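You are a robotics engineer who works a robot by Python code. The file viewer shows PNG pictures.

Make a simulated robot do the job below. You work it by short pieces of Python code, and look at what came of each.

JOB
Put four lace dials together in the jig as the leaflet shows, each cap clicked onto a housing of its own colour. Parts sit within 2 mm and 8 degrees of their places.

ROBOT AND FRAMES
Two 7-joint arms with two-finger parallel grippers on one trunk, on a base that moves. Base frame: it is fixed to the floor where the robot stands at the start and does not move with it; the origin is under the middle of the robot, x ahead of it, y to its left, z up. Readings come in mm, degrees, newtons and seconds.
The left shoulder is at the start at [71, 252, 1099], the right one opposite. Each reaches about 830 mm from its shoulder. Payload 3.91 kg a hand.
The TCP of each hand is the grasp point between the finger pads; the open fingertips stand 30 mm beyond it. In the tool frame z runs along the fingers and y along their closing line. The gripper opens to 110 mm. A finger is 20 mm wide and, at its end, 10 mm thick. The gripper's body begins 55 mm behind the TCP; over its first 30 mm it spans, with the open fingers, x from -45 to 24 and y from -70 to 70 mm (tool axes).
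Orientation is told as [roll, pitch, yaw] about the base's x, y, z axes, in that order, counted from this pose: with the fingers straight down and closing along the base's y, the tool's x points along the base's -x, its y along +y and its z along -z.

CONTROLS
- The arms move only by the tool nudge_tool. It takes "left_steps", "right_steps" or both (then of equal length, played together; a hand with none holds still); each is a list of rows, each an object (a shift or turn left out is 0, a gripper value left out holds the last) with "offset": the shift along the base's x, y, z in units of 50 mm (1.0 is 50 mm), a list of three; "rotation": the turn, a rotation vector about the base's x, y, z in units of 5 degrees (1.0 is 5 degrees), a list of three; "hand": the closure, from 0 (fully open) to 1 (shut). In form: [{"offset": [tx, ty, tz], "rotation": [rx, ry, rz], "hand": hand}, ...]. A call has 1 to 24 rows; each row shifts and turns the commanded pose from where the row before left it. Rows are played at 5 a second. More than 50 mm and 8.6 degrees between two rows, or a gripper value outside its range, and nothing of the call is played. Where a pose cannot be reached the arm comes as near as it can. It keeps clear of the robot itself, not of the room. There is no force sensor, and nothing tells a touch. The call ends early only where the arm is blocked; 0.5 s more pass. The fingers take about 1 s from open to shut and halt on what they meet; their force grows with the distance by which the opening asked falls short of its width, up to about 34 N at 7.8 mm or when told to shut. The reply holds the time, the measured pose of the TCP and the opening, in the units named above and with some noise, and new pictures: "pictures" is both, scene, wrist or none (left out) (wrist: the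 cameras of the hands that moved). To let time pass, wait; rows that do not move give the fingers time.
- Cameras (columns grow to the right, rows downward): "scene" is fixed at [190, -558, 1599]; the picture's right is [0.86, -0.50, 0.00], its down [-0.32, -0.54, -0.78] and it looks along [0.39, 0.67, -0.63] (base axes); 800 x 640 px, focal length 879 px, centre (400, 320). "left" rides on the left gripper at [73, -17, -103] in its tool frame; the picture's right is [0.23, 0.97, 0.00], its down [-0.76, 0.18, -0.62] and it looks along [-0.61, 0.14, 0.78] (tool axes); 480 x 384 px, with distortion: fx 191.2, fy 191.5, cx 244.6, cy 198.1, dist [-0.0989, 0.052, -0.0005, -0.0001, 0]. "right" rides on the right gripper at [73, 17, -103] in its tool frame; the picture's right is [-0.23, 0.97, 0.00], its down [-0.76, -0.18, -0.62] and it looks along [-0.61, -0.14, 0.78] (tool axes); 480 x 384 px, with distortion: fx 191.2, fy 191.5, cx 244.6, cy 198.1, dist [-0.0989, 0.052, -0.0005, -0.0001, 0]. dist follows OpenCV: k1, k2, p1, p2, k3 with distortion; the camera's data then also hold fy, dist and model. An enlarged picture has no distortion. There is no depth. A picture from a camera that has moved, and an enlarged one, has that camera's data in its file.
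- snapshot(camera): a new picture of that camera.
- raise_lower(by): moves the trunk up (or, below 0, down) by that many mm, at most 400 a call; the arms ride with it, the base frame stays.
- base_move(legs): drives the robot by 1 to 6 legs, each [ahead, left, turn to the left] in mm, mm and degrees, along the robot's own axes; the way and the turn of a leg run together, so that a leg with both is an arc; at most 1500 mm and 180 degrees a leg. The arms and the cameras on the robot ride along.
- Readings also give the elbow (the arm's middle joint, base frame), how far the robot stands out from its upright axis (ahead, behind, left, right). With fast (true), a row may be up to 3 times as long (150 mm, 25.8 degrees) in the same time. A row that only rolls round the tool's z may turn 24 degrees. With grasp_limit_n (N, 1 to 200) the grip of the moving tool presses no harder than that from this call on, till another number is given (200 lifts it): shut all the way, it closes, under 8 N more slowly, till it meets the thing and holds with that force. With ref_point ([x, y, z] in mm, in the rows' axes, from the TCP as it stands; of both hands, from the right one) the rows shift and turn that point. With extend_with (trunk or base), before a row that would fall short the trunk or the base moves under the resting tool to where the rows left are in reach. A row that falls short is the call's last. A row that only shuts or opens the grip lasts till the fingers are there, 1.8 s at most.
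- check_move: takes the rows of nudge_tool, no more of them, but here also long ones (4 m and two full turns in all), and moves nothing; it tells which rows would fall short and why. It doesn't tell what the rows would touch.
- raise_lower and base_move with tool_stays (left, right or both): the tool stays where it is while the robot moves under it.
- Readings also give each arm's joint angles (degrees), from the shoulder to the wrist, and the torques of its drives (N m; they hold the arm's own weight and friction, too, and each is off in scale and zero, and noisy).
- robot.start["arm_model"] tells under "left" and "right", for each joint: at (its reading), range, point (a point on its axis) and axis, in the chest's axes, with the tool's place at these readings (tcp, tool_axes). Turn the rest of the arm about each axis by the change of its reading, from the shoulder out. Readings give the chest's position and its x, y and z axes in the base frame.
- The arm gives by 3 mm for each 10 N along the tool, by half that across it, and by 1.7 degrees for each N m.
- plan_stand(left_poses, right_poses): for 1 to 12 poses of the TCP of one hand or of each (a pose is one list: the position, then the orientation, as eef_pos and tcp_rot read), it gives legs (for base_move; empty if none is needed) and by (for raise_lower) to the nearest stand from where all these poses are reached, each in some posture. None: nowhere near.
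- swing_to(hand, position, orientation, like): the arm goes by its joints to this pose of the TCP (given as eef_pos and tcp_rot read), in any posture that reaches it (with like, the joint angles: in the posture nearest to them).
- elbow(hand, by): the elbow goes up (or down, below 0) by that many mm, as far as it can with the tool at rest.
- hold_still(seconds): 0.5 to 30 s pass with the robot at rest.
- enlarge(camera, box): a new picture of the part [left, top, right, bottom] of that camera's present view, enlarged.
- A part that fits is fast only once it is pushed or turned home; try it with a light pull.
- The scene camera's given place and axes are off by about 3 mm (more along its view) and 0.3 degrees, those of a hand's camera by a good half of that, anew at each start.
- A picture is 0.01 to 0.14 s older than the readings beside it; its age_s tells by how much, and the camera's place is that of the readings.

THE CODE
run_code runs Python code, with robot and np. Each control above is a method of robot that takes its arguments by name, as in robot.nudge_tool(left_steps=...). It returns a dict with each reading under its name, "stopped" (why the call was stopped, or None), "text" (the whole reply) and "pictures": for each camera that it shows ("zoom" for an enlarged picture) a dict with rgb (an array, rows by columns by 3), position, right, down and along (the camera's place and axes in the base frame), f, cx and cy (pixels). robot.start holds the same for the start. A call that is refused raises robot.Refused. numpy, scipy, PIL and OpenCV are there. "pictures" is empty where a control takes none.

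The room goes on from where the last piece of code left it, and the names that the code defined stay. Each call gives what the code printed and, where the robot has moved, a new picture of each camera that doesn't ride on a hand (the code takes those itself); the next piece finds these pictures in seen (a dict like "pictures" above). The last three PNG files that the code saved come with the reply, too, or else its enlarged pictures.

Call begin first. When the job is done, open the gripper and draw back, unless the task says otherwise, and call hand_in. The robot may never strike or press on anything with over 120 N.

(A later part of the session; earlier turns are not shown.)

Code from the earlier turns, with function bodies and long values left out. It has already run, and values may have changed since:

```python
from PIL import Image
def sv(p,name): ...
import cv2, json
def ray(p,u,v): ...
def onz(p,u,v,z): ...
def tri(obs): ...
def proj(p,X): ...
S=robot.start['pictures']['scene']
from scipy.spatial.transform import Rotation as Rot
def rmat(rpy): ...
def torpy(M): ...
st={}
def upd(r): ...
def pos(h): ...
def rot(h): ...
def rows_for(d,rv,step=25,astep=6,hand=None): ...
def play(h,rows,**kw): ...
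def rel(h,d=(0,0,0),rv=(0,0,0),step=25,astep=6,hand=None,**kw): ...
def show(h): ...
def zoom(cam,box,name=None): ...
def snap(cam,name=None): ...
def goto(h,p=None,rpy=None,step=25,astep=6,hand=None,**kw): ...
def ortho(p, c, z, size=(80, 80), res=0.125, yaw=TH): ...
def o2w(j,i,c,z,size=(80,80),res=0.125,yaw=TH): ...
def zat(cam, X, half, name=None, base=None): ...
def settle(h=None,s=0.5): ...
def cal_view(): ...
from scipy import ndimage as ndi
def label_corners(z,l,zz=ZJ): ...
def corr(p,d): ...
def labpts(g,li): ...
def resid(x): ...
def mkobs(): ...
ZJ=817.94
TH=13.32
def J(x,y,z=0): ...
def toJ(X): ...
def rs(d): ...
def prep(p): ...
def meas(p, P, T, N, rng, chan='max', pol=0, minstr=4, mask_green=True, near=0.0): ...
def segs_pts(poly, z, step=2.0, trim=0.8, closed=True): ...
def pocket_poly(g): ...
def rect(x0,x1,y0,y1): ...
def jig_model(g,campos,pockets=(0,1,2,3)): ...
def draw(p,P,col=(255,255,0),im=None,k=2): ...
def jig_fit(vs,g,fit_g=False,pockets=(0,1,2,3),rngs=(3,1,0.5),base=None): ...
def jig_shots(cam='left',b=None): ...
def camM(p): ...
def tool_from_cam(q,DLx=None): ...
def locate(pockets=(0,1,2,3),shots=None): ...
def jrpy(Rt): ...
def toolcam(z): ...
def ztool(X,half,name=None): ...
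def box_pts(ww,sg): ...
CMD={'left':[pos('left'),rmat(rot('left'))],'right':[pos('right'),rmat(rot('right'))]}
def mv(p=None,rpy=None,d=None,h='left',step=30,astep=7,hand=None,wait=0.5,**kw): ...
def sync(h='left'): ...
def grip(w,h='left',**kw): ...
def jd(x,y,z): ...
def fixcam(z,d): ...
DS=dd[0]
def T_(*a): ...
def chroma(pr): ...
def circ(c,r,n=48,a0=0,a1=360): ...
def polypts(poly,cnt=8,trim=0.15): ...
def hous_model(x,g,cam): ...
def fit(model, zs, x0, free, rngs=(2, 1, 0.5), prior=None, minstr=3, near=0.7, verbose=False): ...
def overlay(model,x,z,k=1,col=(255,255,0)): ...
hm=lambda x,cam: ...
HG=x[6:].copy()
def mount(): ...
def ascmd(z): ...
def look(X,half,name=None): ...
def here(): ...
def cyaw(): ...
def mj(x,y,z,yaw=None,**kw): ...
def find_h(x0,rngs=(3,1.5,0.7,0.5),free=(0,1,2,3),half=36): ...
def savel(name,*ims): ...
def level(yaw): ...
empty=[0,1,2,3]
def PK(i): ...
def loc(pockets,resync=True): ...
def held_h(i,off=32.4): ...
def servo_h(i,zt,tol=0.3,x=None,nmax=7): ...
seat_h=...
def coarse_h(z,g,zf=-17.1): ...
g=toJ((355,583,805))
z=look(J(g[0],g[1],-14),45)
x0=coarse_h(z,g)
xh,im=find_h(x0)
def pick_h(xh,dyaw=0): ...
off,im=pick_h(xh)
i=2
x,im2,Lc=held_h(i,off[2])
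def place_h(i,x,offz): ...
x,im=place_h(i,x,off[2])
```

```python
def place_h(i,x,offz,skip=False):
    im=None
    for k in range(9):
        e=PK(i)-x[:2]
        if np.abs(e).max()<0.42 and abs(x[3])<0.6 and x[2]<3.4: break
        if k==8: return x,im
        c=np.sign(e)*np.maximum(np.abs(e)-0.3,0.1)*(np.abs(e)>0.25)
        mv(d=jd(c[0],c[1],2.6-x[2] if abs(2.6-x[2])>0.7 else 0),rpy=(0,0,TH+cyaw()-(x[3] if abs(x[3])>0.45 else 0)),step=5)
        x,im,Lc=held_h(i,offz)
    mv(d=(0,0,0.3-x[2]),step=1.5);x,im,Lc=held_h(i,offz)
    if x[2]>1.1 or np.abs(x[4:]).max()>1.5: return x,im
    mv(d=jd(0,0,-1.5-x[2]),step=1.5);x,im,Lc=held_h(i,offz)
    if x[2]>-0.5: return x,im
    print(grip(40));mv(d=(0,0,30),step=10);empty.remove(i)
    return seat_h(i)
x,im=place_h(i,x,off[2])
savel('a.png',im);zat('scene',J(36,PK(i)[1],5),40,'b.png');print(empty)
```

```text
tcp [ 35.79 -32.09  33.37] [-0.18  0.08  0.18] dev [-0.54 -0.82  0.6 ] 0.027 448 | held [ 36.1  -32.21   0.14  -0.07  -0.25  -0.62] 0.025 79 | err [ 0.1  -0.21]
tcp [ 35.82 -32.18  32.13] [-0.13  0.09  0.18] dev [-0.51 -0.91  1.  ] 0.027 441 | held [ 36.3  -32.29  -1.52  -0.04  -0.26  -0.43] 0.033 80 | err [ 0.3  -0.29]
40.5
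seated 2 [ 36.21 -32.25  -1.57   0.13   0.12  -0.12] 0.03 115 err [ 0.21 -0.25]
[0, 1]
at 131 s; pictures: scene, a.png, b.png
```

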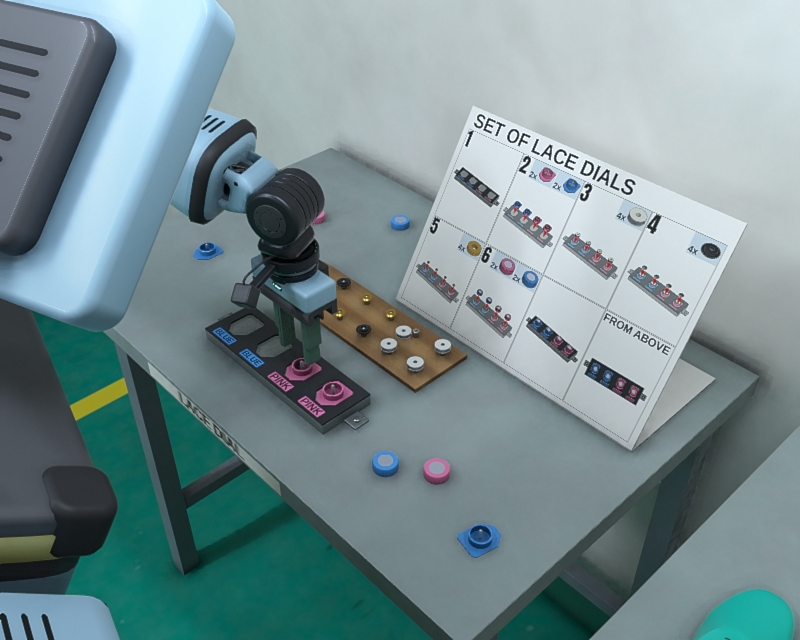

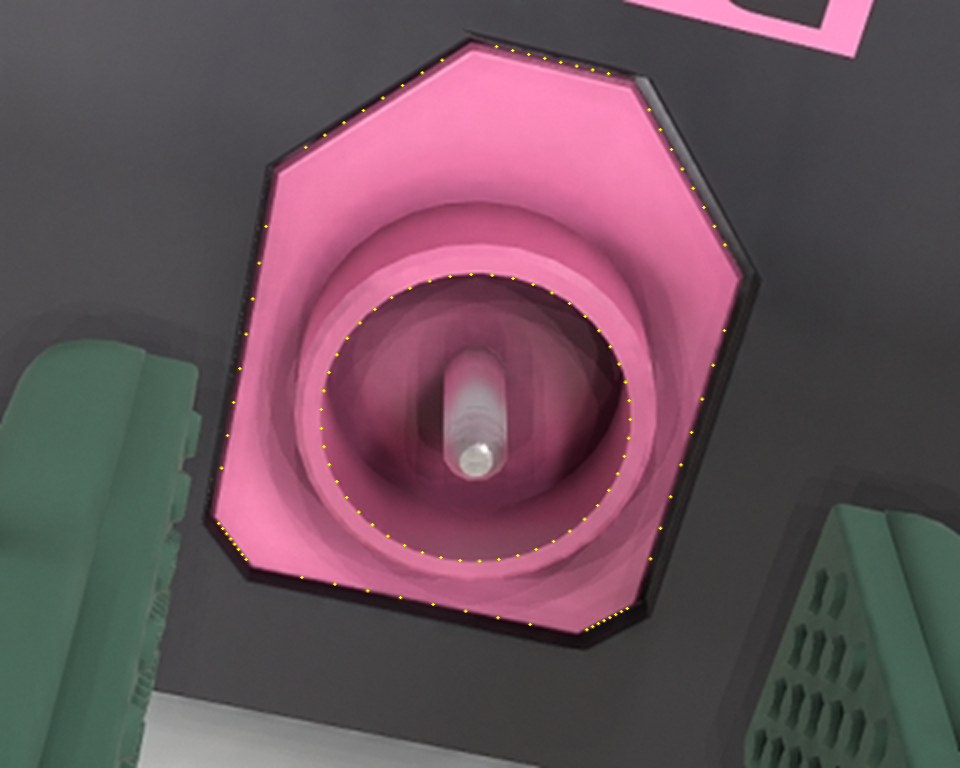

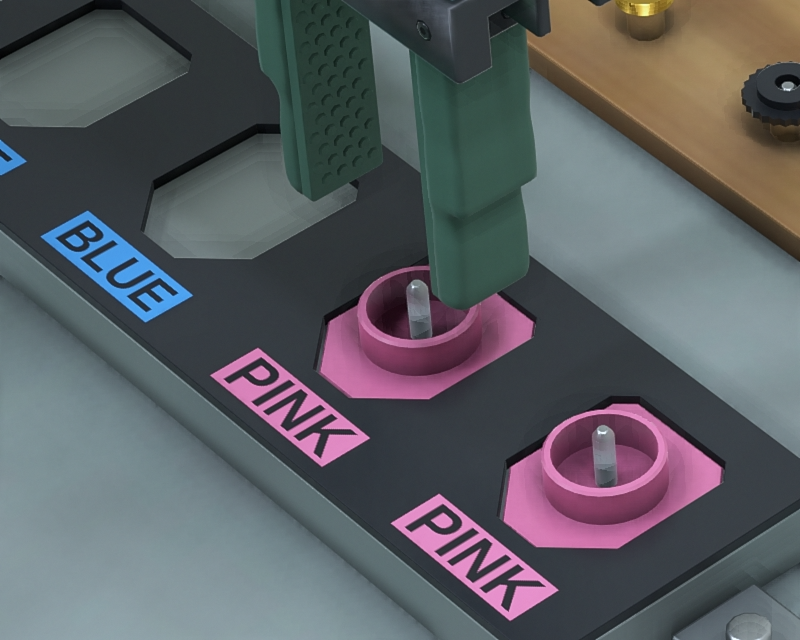

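```python
SC=corr(S,DS)
g=toJ(onz(SC,208,251,ZJ-12));print(g)
mj(36,-32,80);grip(46);mj(g[0],g[1],80,step=40)
z=look(J(g[0],g[1],-14),45);x0=coarse_h(z,g)
xh,im=find_h(x0);print(st['left_joint angles'])
assert abs(xh[3])<60
off,im=pick_h(xh)
i=1
mj(36.3,PK(i)[1],66,0);mj(36.3,PK(i)[1],40.5,step=12)
x,im2,Lc=held_h(i,off[2]);savel('a.png',im[:,150:830],im2[:,150:830])
```

```text
[109.89 305.41 -12.  ]
coarse [  0.99 112.18 310.77   0.  ]
housing [112.19 310.78 -16.82  -1.26   0.     0.  ] 0.018 113 113
[-39.0, 108.9, 58.0, 71.4, 100.4, -81.0, 11.0]
housing [111.82 310.03 -16.92  -1.3    0.     0.  ] 0.017 113 113
housing [111.99 309.99 -17.17  -1.46   0.     0.  ] 0.016 113 113
housing [111.45 310.64 -17.68  -1.26   0.     0.  ] 0.016 113 113
[ 0.54 -0.65 33.51]
w 26.2
housing [111.34 309.93  32.36  -1.3    0.06  -0.09] 0.014 81 83
[ 0.65  0.06 33.47]
left [503.4 605.7 883.7] [-0.1  0.1 11.9] 26.2 t 145.7
tcp [36.09 31.98 40.48] [-0.03  0.27  0.28] dev [-0.21 -0.02 -0.02] 0.015 318 | held [35.31 31.9   7.    0.23  0.11  0.05] 0.02 78 | err [-0.69 -0.1 ]
at 150 s; pictures: scene, a.png
```

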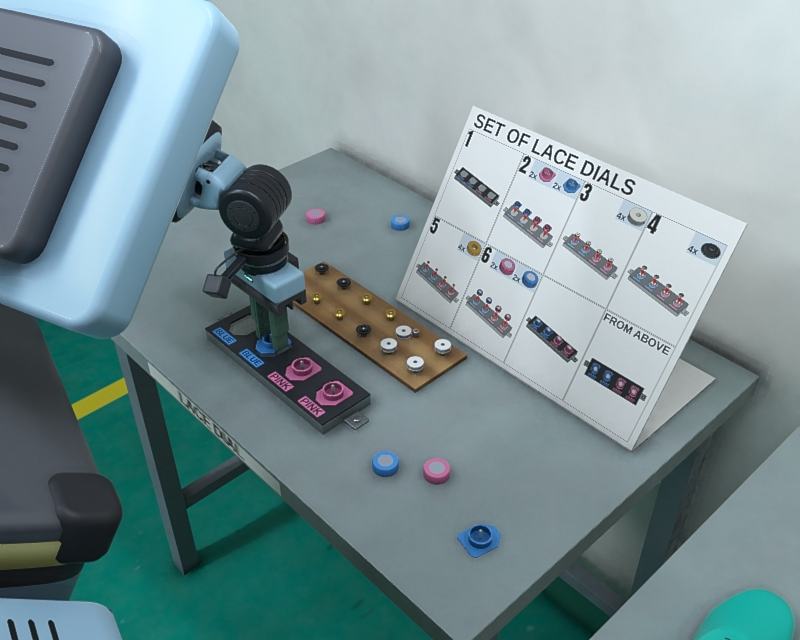

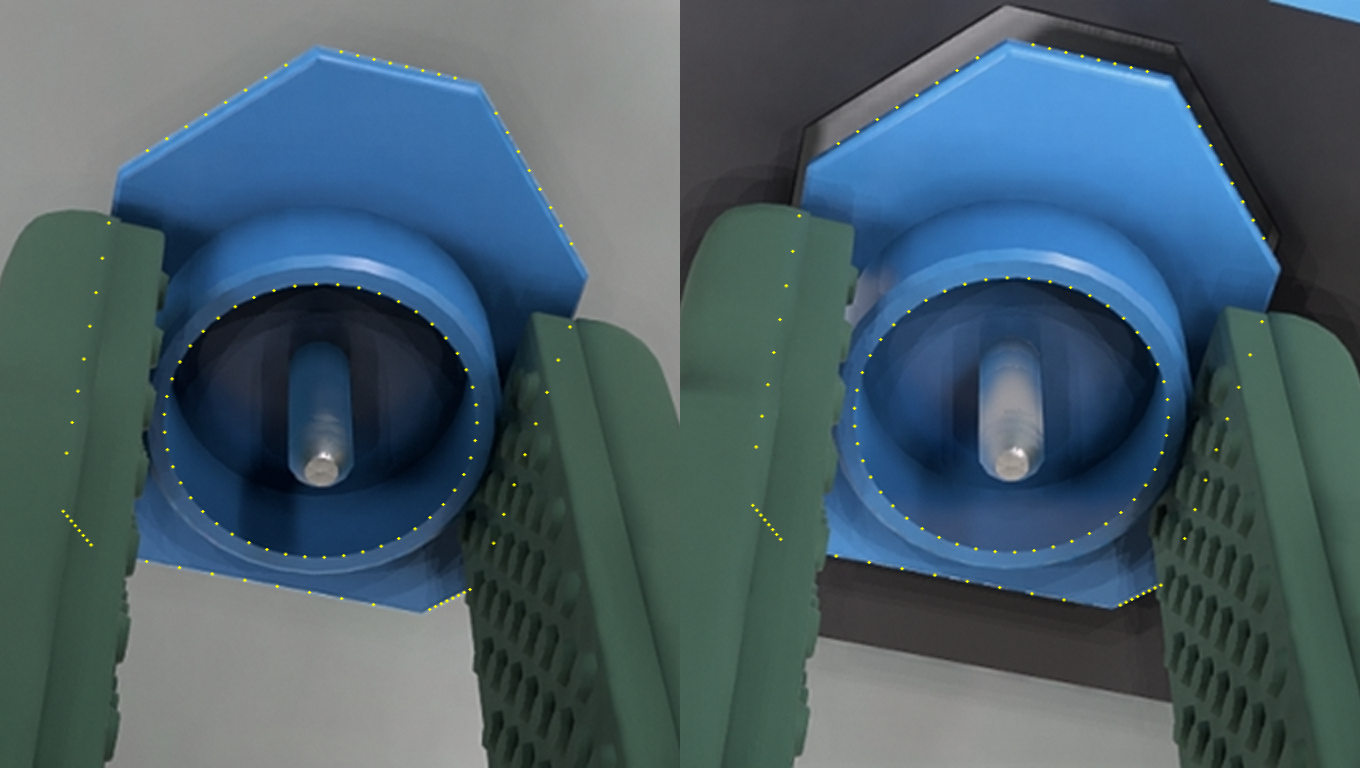

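```python
x,im=place_h(i,x,off[2])
savel('a.png',im);print(empty)
g=toJ(onz(SC,480,538,ZJ-12));print(g)
z=corr(zat('scene',J(*g),40),DS);x0=coarse_h(z,g)
m=lambda x,c:hous_model(x,HG,c)
xb,e,n,n0=fit(m,[z],np.r_[x0,0,0],[0,1,3],(2,1,0.6));print(xb,e,n,J(*xb[:3]))
def chk(wps,h='left'):
    p,Rm=CMD[h][0].copy(),CMD[h][1].copy();rows=[]
    for q,rpy in wps:
        Rn=rmat(rpy);rows.append({'offset':list((np.array(q)-p)/50),'rotation':list(Rot.from_matrix(Rn@Rm.T).as_rotvec(degrees=True)/5)});p,Rm=np.array(q),Rn
    print(robot.check_move(**{h+'_steps':rows})['text'])
for yy in (xb[3],xb[3]-360 if xb[3]>0 else xb[3]+360):
    chk([(J(36,32,90),(0,0,TH)),(J(xb[0],xb[1],90),(0,0,TH+yy/2)),(J(xb[0],xb[1],90),(0,0,TH+yy)),(J(xb[0],xb[1],15),(0,0,TH+yy))])
```

```text
tcp [36.13 31.95 36.53] [-0.03  0.25  0.28] dev [-0.56 -0.05  0.43] 0.015 319 | held [35.42 31.89  2.94  0.17  0.12  0.02] 0.019 78 | err [-0.58 -0.11]
tcp [36.11 32.   36.54] [-0.03  0.26  0.28] dev [-0.86  0.    0.45] 0.016 319 | held [35.37 31.93  3.    0.16  0.08  0.04] 0.018 78 | err [-0.63 -0.07]
tcp [37.52 32.   36.52] [-0.02  0.27  0.29] dev [ 0.22 -0.    0.42] 0.016 323 | held [36.83 31.95  2.9   0.18  0.11  0.02] 0.017 78 | err [ 0.83 -0.05]
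tcp [37.53 32.01 36.55] [-0.02  0.27  0.29] dev [0.76 0.01 0.46] 0.017 322 | held [36.84 31.96  2.92  0.17  0.1   0.02] 0.018 78 | err [ 0.84 -0.04]
tcp [36.12 32.02 36.54] [-0.04  0.26  0.29] dev [-0.11  0.02  0.44] 0.017 317 | held [35.42 31.92  3.07  0.29  0.16 -0.02] 0.019 78 | err [-0.58 -0.08]
tcp [36.11 31.98 36.52] [-0.04  0.26  0.29] dev [-0.39 -0.02  0.42] 0.016 318 | held [35.42 31.88  3.04  0.26  0.17 -0.03] 0.02 78 | err [-0.58 -0.12]
tcp [36.98 32.07 36.58] [-0.03  0.26  0.28] dev [0.19 0.07 0.48] 0.015 319 | held [36.28 32.01  2.97  0.17  0.12  0.03] 0.016 78 | err [0.28 0.01]
tcp [36.91 32.09 34.01] [-0.03  0.28  0.28] dev [0.12 0.09 0.58] 0.016 322 | held [36.53 32.13  0.04  0.25  0.34 -1.12] 0.023 77 | err [0.53 0.13]
tcp [36.96 32.04 32.72] [-0.04  0.24  0.28] dev [0.17 0.04 0.83] 0.018 315 | held [36.66 32.   -1.38  0.22  0.14 -0.31] 0.032 79 | err [0.66 0.  ]
40.1
seated 1 [36.67 31.98 -1.51  0.26  0.1  -0.05] 0.028 115 err [ 0.67 -0.02]
[0]
[  12.7 -374.5  -12. ]
coarse [   0.98   14.7  -373.23  168.  ]
[  14.79 -373.09  -17.1   167.02    0.      0.  ] 0.04 94 [565.97 -81.09 800.84]
left hand would fall short: row 2, 3, 4 (row 2: joint 2 at its end (1 is at the shoulder); short by 230.0 mm and 47.0 degrees; another posture of the arm reaches the last pose; with extend_with the robot looks for a place from which the rows are in reach)
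left hand would fall short: row 2, 3, 4 (row 2: joint 2 at its end (1 is at the shoulder); short by 230.0 mm and 54.0 degrees; another posture of the arm reaches the last pose; with extend_with the robot looks for a place from which the rows are in reach)
at 161 s; pictures: scene, a.png
```

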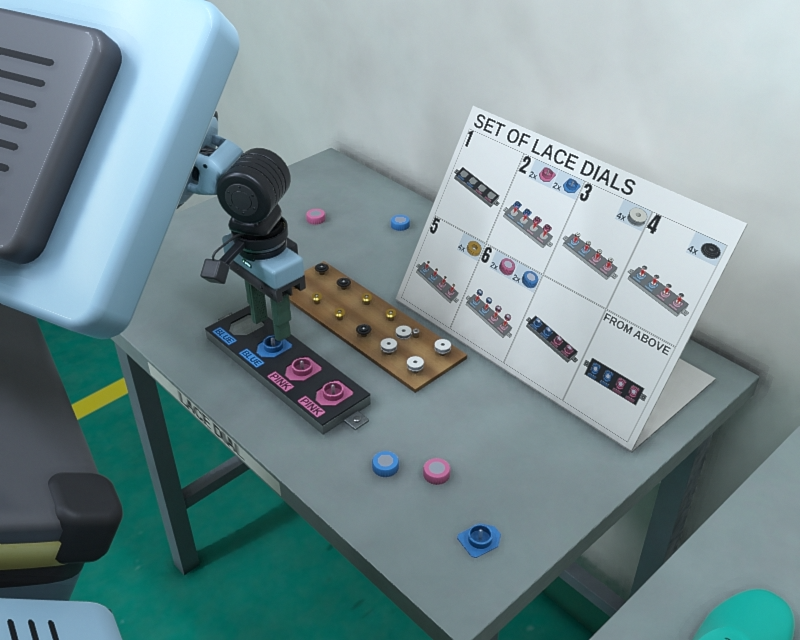

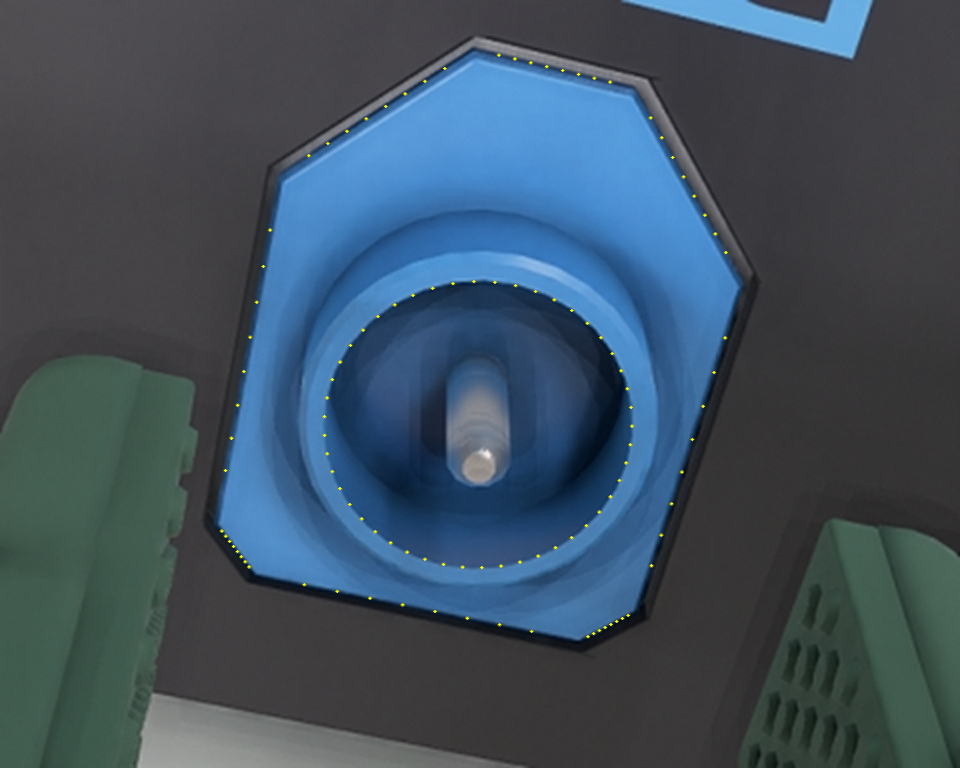

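```python
mj(20,-20,110)
before=pos('left').copy()
r=upd(robot.base_move(legs=[[0,-280,0]]));print(r['text'])
settle();sync('left');sync('right');print(here(),cyaw())
yy=xb[3]-360
chk([(J(xb[0],xb[1],90),(0,0,TH)),(J(xb[0],xb[1],90),(0,0,TH+yy/2)),(J(xb[0],xb[1],90),(0,0,TH+yy)),(J(xb[0],xb[1],15),(0,0,TH+yy))])
```

```text
clock: 166.0
left_eef_pos: [488.8, -13.0, 927.9]
left_tcp_rot: [0.0, 0.1, 13.6]
left_gripper_width: 40.1
left_joint angles: [-34.4, 129.7, 62.2, 109.6, 102.8, -77.6, 67.6]
left_joint torques: [14.74, 3.69, 8.35, -2.55, -0.04, 0.09, -0.2]
left_elbow: [288.0, 213.4, 1177.8]
right_eef_pos: [259.2, -697.3, 964.8]
right_tcp_rot: [0.0, 0.0, 0.1]
right_gripper_width: 110.1
right_joint angles: [-9.7, 71.0, 64.5, 143.5, -80.1, 115.1, -139.7]
right_joint torques: [2.82, 7.09, 7.03, -1.29, 0.11, 0.03, 0.05]
right_elbow: [31.4, -854.7, 1019.7]
trunk travel left (down, up): [-356.0, 159.0]
robot x, y, heading: [-3.1, -279.2, 0.0]
stands out: [542.0, 305.0, 569.0, 648.0]
chest position: [54.4, -278.4, 1101.4]
chest axes: [[0.8628, 0.001, -0.5056], [-0.0015, 1.0, -0.0006], [0.5056, 0.0012, 0.8628]]
[ -44.74 -290.46  110.76] 0.27999999999999936
every row is in reach
at 167 s; pictures: scene
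```

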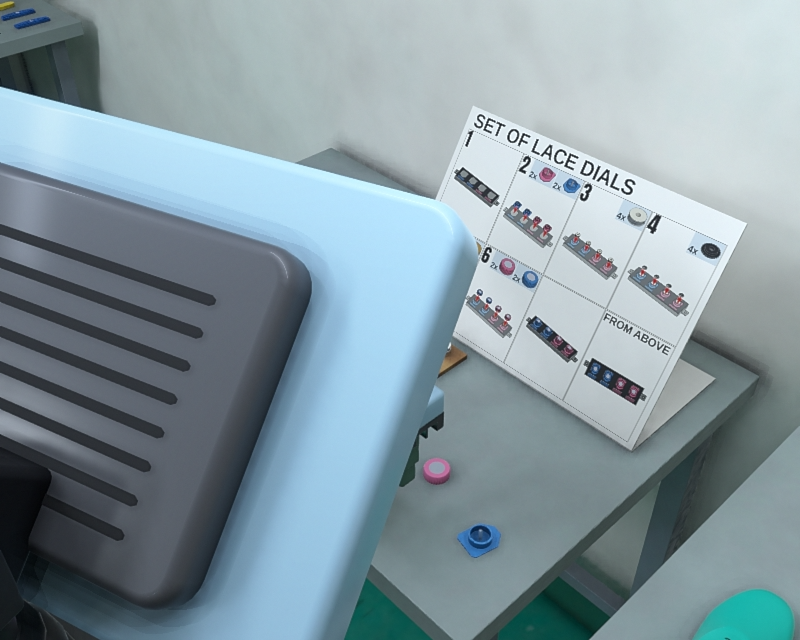

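```python
grip(46)
mj(xb[0],xb[1],90,yy/2);mj(xb[0],xb[1],80,yy);print(st['left_joint angles'])
xh,im=find_h(np.r_[xb[:3],yy],rngs=(4,2,0.7,0.5))
savel('a.png',im)
```

```text
[-49.4, 145.2, 72.7, 89.5, 98.8, -78.9, -127.1]
housing [  14.8  -372.57  -16.27 -193.12    0.      0.  ] 0.018 113 113
at 175 s; pictures: scene, a.png
```

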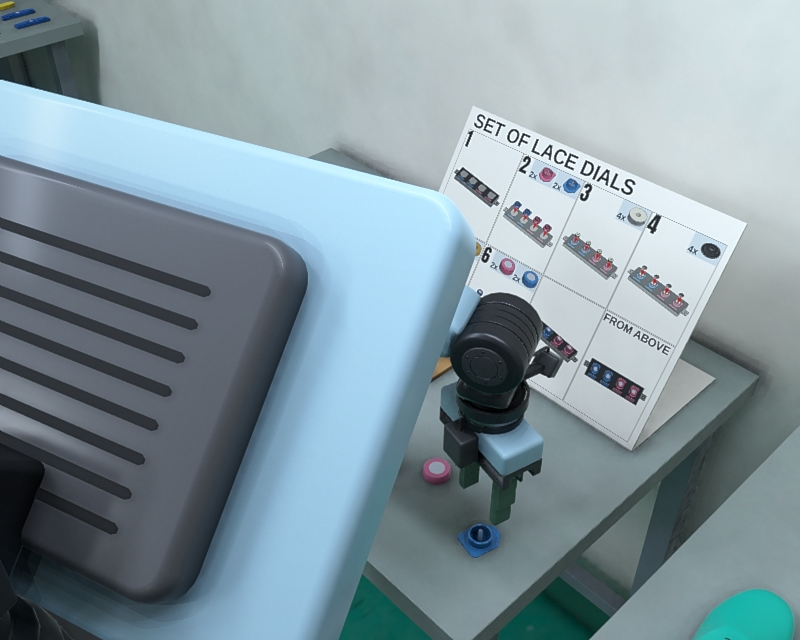

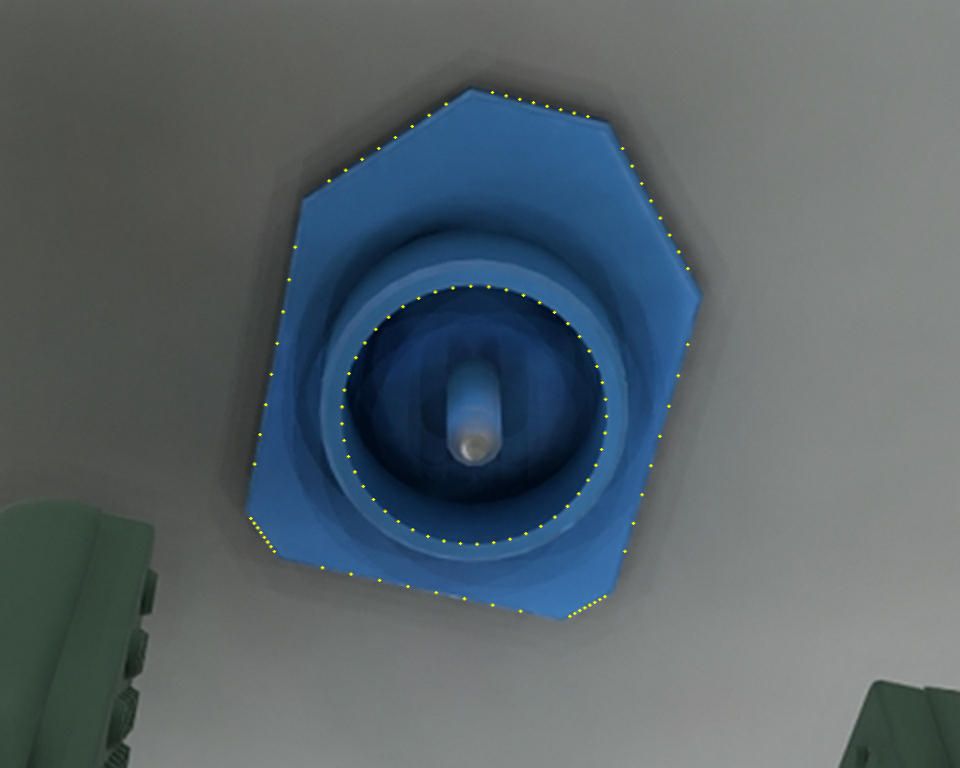

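```python
off,im=pick_h(xh)
mj(0,-350,90,-96);mj(-10,-330,90,0);print(st['left_joint angles'])
savel('a.png',im)
for nm,(u,v) in dict(b1=(385,462),p1=(436,469),p2=(316,214),b2=(400,221)).items(): print(nm,toJ(onz(SC,u,v,ZJ-8)),onz(SC,u,v,ZJ-8))
```

```text
housing [  15.65 -373.11  -16.63 -193.09    0.      0.  ] 0.023 113 113
housing [  15.62 -372.25  -17.72 -193.15    0.      0.  ] 0.022 113 113
housing [  15.65 -373.05  -17.52 -193.15    0.      0.  ] 0.027 113 113
[-0.04  0.8  32.8 ]
w 26.3
housing [  15.97 -372.48   32.85 -193.05    0.05   -0.1 ] 0.015 78 82
[-0.35  0.23 32.43]
left [566.1 -79.7 882.5] [  0.5   0.  180. ] 26.3 t 184.6
[-41.7, 138.7, 63.6, 99.1, 101.9, -74.6, 65.8]
b1 [   9.5  -223.39   -8.  ] [526.33  63.36 809.94]
p1 [  45.99 -272.87   -8.  ] [573.24  23.62 809.94]
p2 [302.42 269.12  -8.  ] [697.9  610.11 809.94]
b2 [390.72 155.74  -8.  ] [809.95 520.12 809.94]
at 192 s; pictures: scene, a.png
```

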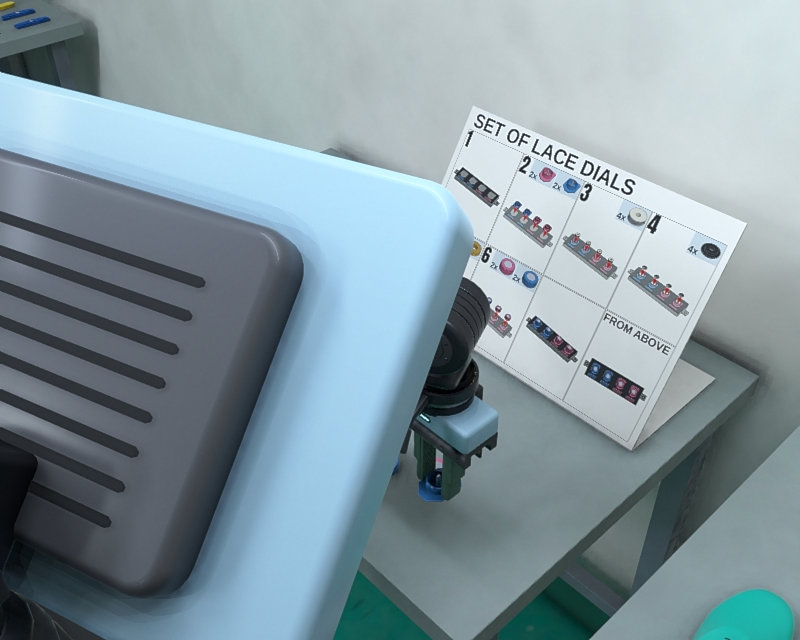

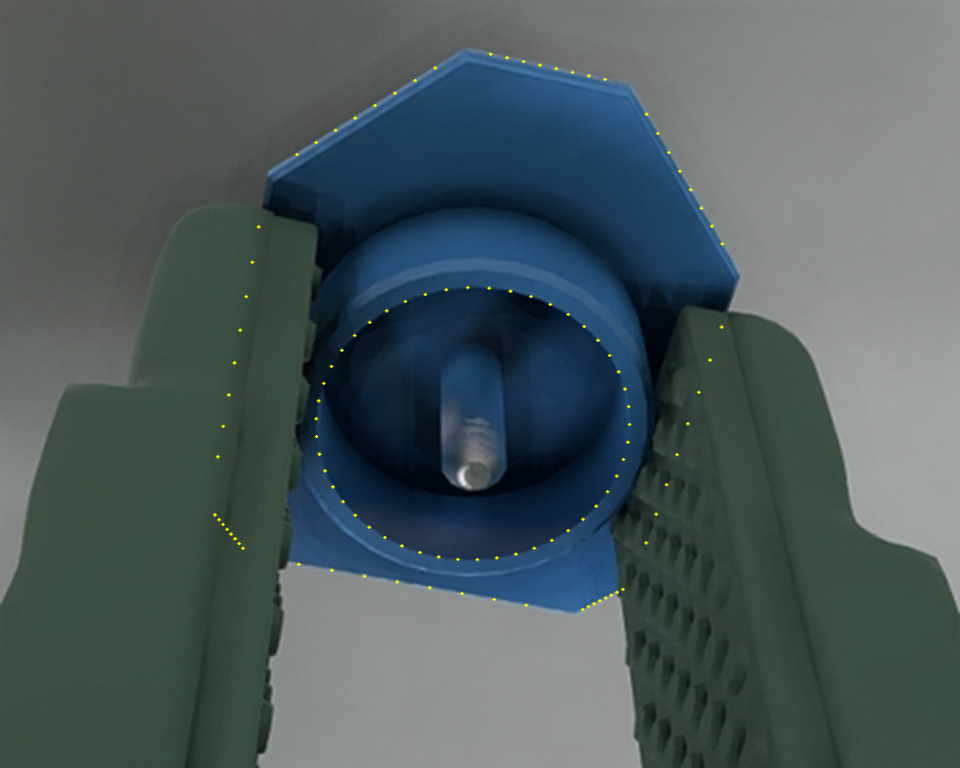

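```python
pts=[(36,96,30),(36,-96,30),(36,96,90),(36,-96,90)]
for (u,v) in [(294,282),(322,267),(442,345),(415,363)]:
    X=toJ(onz(SC,u,v,ZJ+5));print(X,J(*X));pts+=[(X[0],X[1],25),(X[0],X[1],80)]
r=robot.plan_stand(left_poses=[list(J(*p))+[0,0,TH] for p in pts]);print(r['text'])
```

```text
[144.76 125.08   5.  ] [577.67 433.62 822.94]
[199.85 126.62   5.  ] [630.93 447.81 822.94]
[ 201.86 -128.53    5.  ] [691.66 199.98 822.94]
[ 149.29 -130.      5.  ] [640.85 186.44 822.94]
legs: [[150.0, 150.0, 0.0]]
by: 0.0
at 192 s; pictures: scene
```

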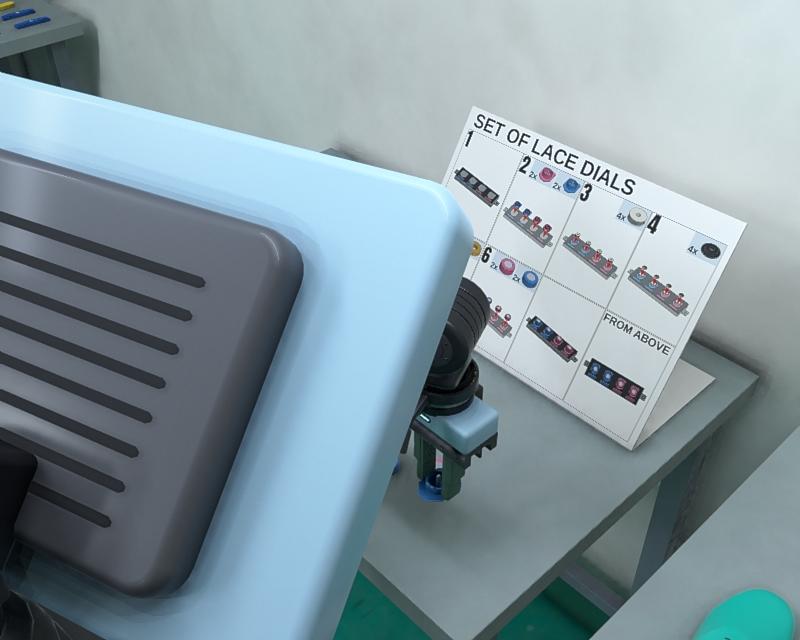

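```python
sync('right')
chk([((330,-640,965),(0,0,0)),((330,-640,965),(25,0,0))],h='right')
pr=snap('right','a.png')
pl=snap('left','b.png')
print(st['stands out'])
```

```text
every row is in reach
[583.0, 302.0, 530.0, 648.0]
at 192 s; pictures: scene, a.png, b.png
```

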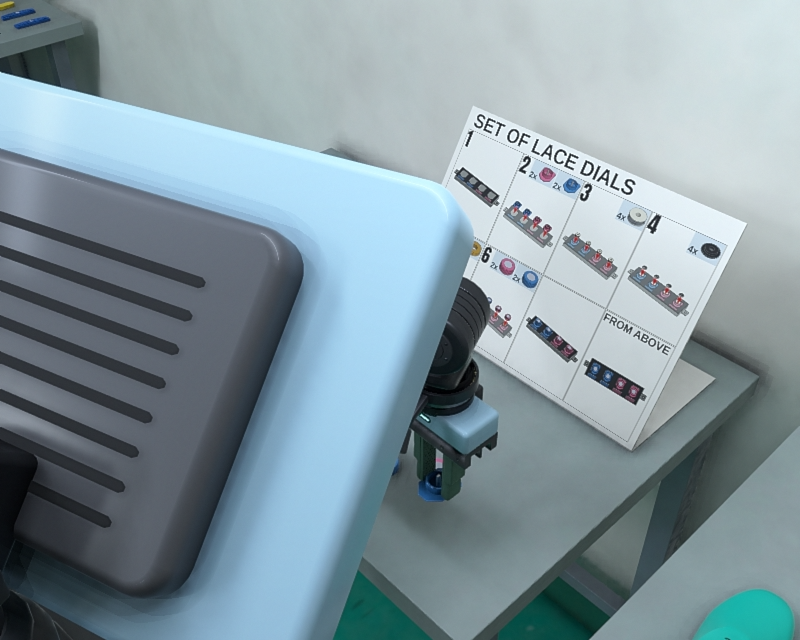

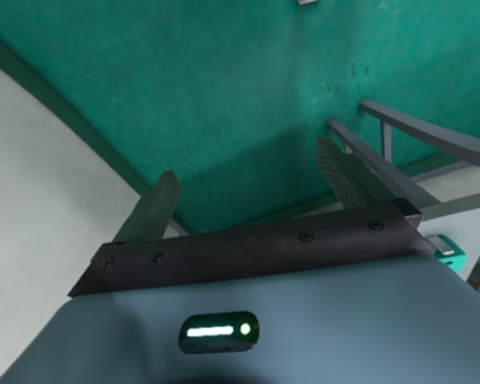

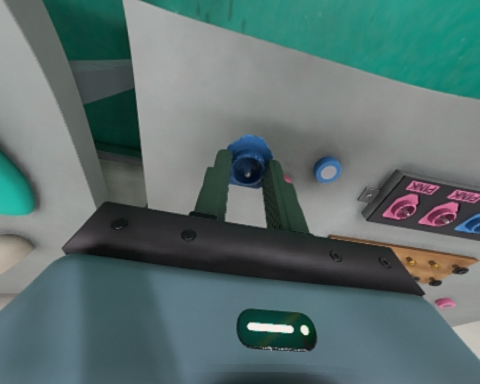

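```python
print(onz(pr,305,3,100),onz(pr,365,103,0),onz(pr,331,122,0))
chk([((370,-640,1000),(0,0,0)),((370,-640,1000),(20,25,0))],h='right')
mv((370,-640,1000),(0,0,0),h='right');mv(None,(20,25,0),h='right')
pr=snap('right');Image.fromarray(cv2.resize(pr['rgb'],None,fx=2,fy=2,interpolation=cv2.INTER_CUBIC)).save('a.png');show('right');print(st['robot x, y, heading'])
```

```text
[ 103.19 -433.97  100.  ] [ 537.58 -108.82    0.  ] [ 601.35 -284.11    0.  ]
every row is in reach
right [ 370.9 -640.5  999.3] [20.1 24.6  0.2] 110.1 t 195.9
[-3.1, -279.5, 0.0]
at 196 s; pictures: scene, a.png
```

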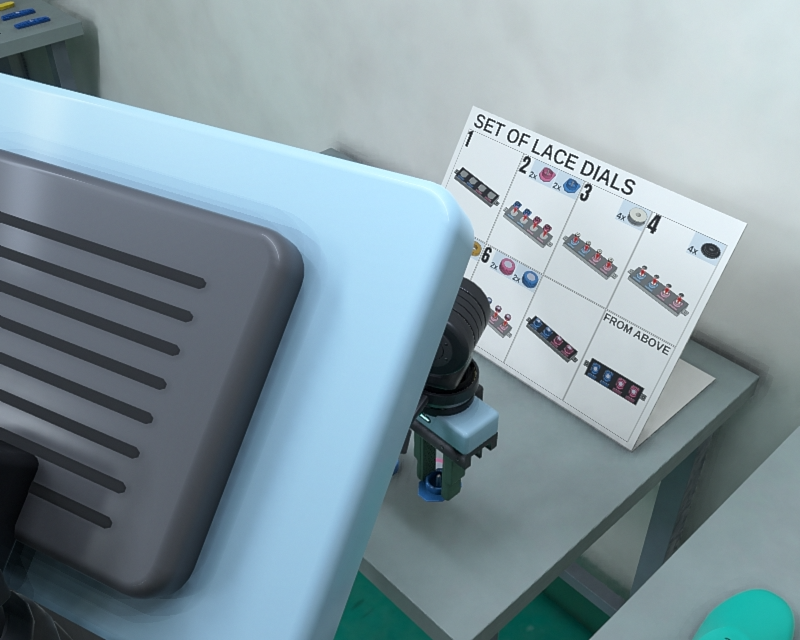

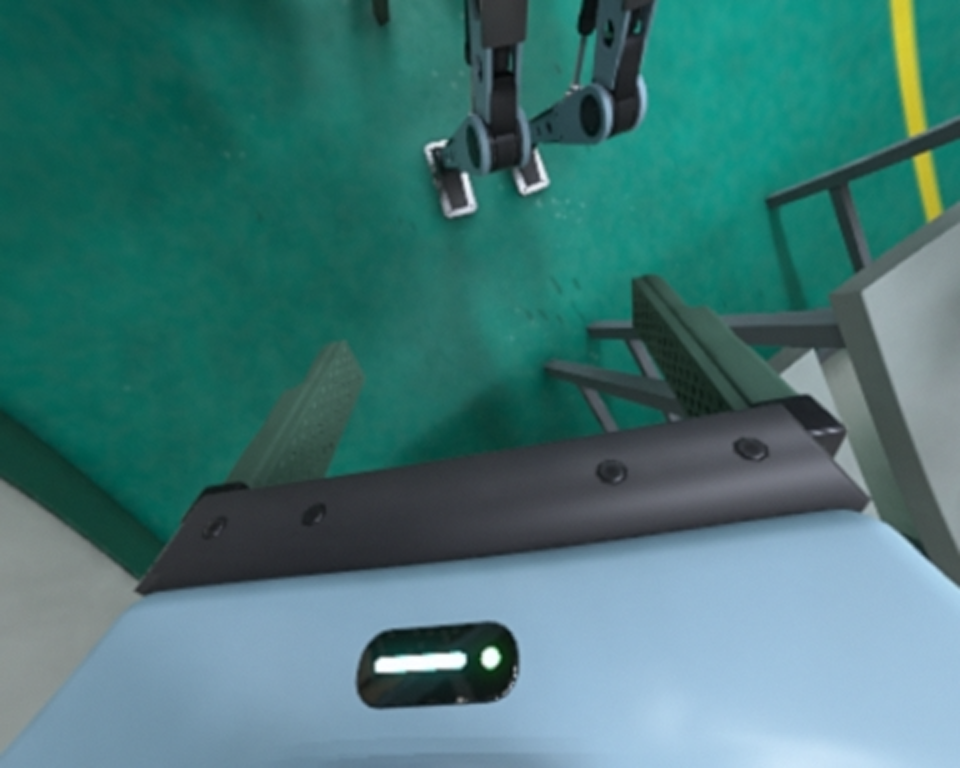

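```python
mv(None,(0,0,0),h='right');mv((270,-700,980),(0,0,0),h='right')
mv((400,80,930))
r=upd(robot.base_move(legs=[[0,190,0],[140,0,0]]));print(r['text'])
settle();sync('left');sync('right');print(here(),cyaw())
chk([(J(36,96,80),(0,0,TH)),(J(36,96,30),(0,0,TH)),(J(202,-128,80),(0,0,TH)),(J(202,-128,25),(0,0,TH)),(J(200,126,80),(0,0,TH)),(J(200,126,25),(0,0,TH)),(J(36,-96,80),(0,0,TH)),(J(36,-96,30),(0,0,TH))])
```

```text
clock: 205.5
left_eef_pos: [539.4, 271.1, 929.4]
left_tcp_rot: [0.3, 0.0, 13.5]
left_gripper_width: 26.3
left_joint angles: [-28.2, 105.5, 57.8, 125.7, 95.9, -84.6, 62.0]
left_joint torques: [10.21, 7.37, 7.89, -1.95, 0.02, -0.01, -0.18]
left_elbow: [314.3, 479.2, 1149.0]
right_eef_pos: [412.1, -508.1, 978.9]
right_tcp_rot: [0.0, 0.2, 0.1]
right_gripper_width: 110.1
right_joint angles: [-9.0, 73.8, 62.9, 141.0, -79.9, 114.2, -139.6]
right_joint torques: [3.79, 6.92, 7.24, -1.13, 0.2, 0.0, -0.05]
right_elbow: [181.8, -666.5, 1038.8]
trunk travel left (down, up): [-364.0, 150.0]
robot x, y, heading: [136.9, -85.2, 0.2]
stands out: [453.0, 302.0, 639.0, 651.0]
chest position: [194.3, -87.6, 1110.0]
chest axes: [[0.8677, 0.0012, -0.4971], [-0.0014, 1.0, 0.0], [0.4971, 0.0007, 0.8677]]
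[ 70.08 -24.25 111.66] 0.17999999999999972
every row is in reach
at 206 s; pictures: scene
```

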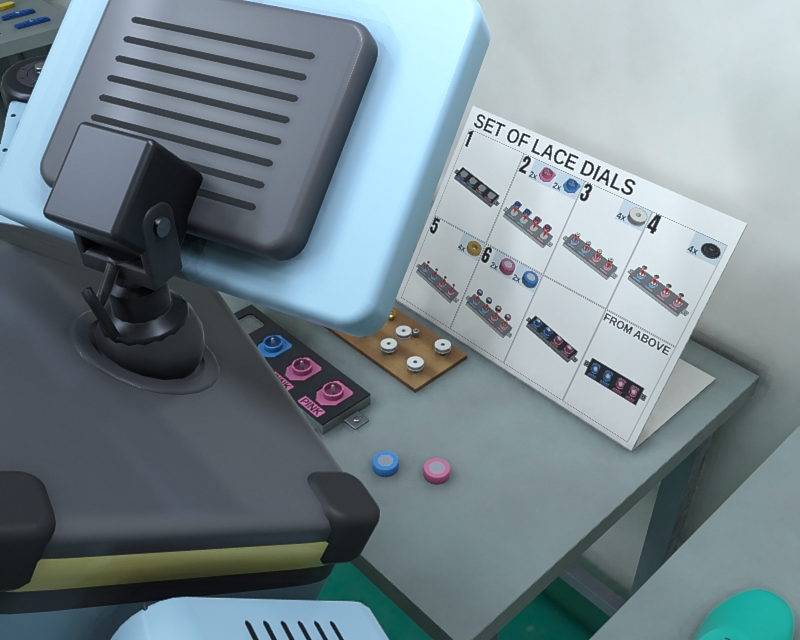

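```python
i=0
mj(36,96,80,0);level(0);mj(35.7,96,41,step=12)
x,im2,Lc=held_h(i,off[2])
assert Lc['e']<0.06 and abs(x[2]-8)<3
x,im=place_h(i,x,off[2])
savel('a.png',im);print(empty)
```

```text
tcp [35.6  95.27 40.86] [-0.03 -0.06  0.13] dev [-0.1  -0.73 -0.14] 0.009 180 | held [35.21 95.11  8.52  0.38 -0.44 -0.15] 0.018 78 | err [-0.79 -0.89]
tcp [36.16 96.01 35.5 ] [-0.   -0.04  0.13] dev [-0.03 -0.58  0.42] 0.011 183 | held [35.85 95.88  3.03  0.28 -0.44 -0.21] 0.017 79 | err [-0.15 -0.12]
tcp [36.21 95.94 32.13] [-0.01 -0.06  0.14] dev [ 0.02 -0.65 -0.23] 0.009 184 | held [36.35 95.93 -1.04  0.31 -0.16 -0.38] 0.037 79 | err [ 0.35 -0.07]
tcp [36.22 95.93 32.18] [-0.02 -0.06  0.14] dev [ 0.03 -0.65  0.28] 0.008 184 | held [36.35 95.91 -0.99  0.22 -0.24 -0.4 ] 0.032 79 | err [ 0.35 -0.09]
40.1
seated 0 [36.4  95.94 -1.68  0.49  0.05 -0.19] 0.024 114 err [ 0.4  -0.06]
[]
at 216 s; pictures: scene, a.png
```

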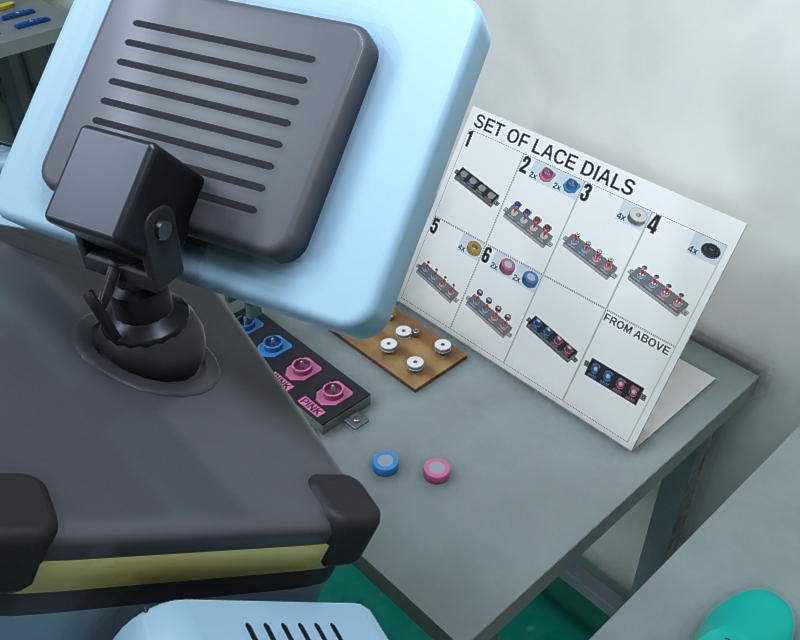

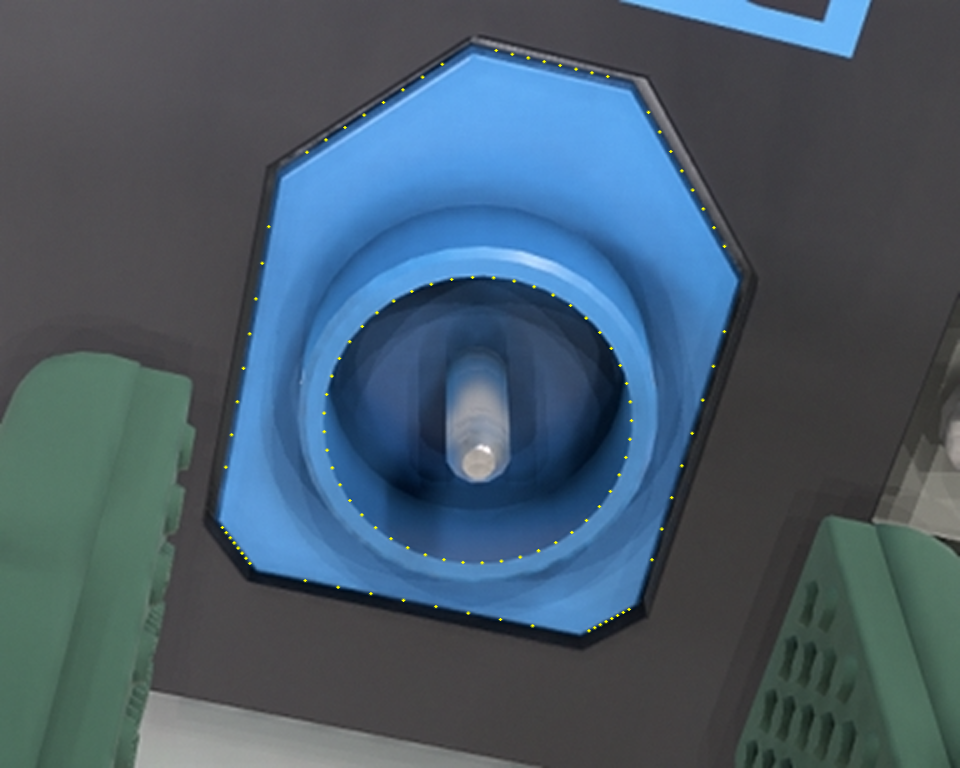

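```python
SP=[toJ(onz(SC,u,v,ZJ+z)) for u,v,z in [(415.3,361.7,5),(442.7,344.2,5),(388.8,343.5,5),(403.7,330.5,-3)]];print(np.array(SP))
mj(36,96,85);grip(60)
sv_=[]
for p in [(100,-105,70),(100,-40,70),(135,-130,70)]:
    mj(*p);Lc=loc([]);print(Lc['p'],Lc['rpy'],Lc['e'],Lc['n'])
    sv_.append([Lc['look'](J(*s_),24) for s_ in SP])
sv_.append([corr(zat('scene',J(*s_),24),DS) for s_ in SP])
Image.fromarray(np.vstack([np.hstack([cv2.resize(z['rgb'],(360,288),interpolation=cv2.INTER_AREA) for z in v]) for v in sv_[:3]])).save('a.png')
Image.fromarray(cv2.resize(sv_[3][3]['rgb'][120:520,200:700],None,fx=2,fy=2,interpolation=cv2.INTER_CUBIC)).save('b.png')
```

```text
[[ 151.4  -128.39    5.  ]
 [ 203.76 -128.      5.  ]
 [ 151.21  -76.55    5.  ]
 [ 192.08  -63.01   -3.  ]]
[ 100.6  -105.98   70.49] [-0.02  0.03  0.15] 0.010711914397215166 123
[100.46 -41.32  70.19] [0.03 0.02 0.15] 0.01583326762244542 158
[ 134.17 -128.83   69.9 ] [0.15 0.11 0.18] 0.03590971868878472 47
at 224 s; pictures: scene, a.png, b.png
```

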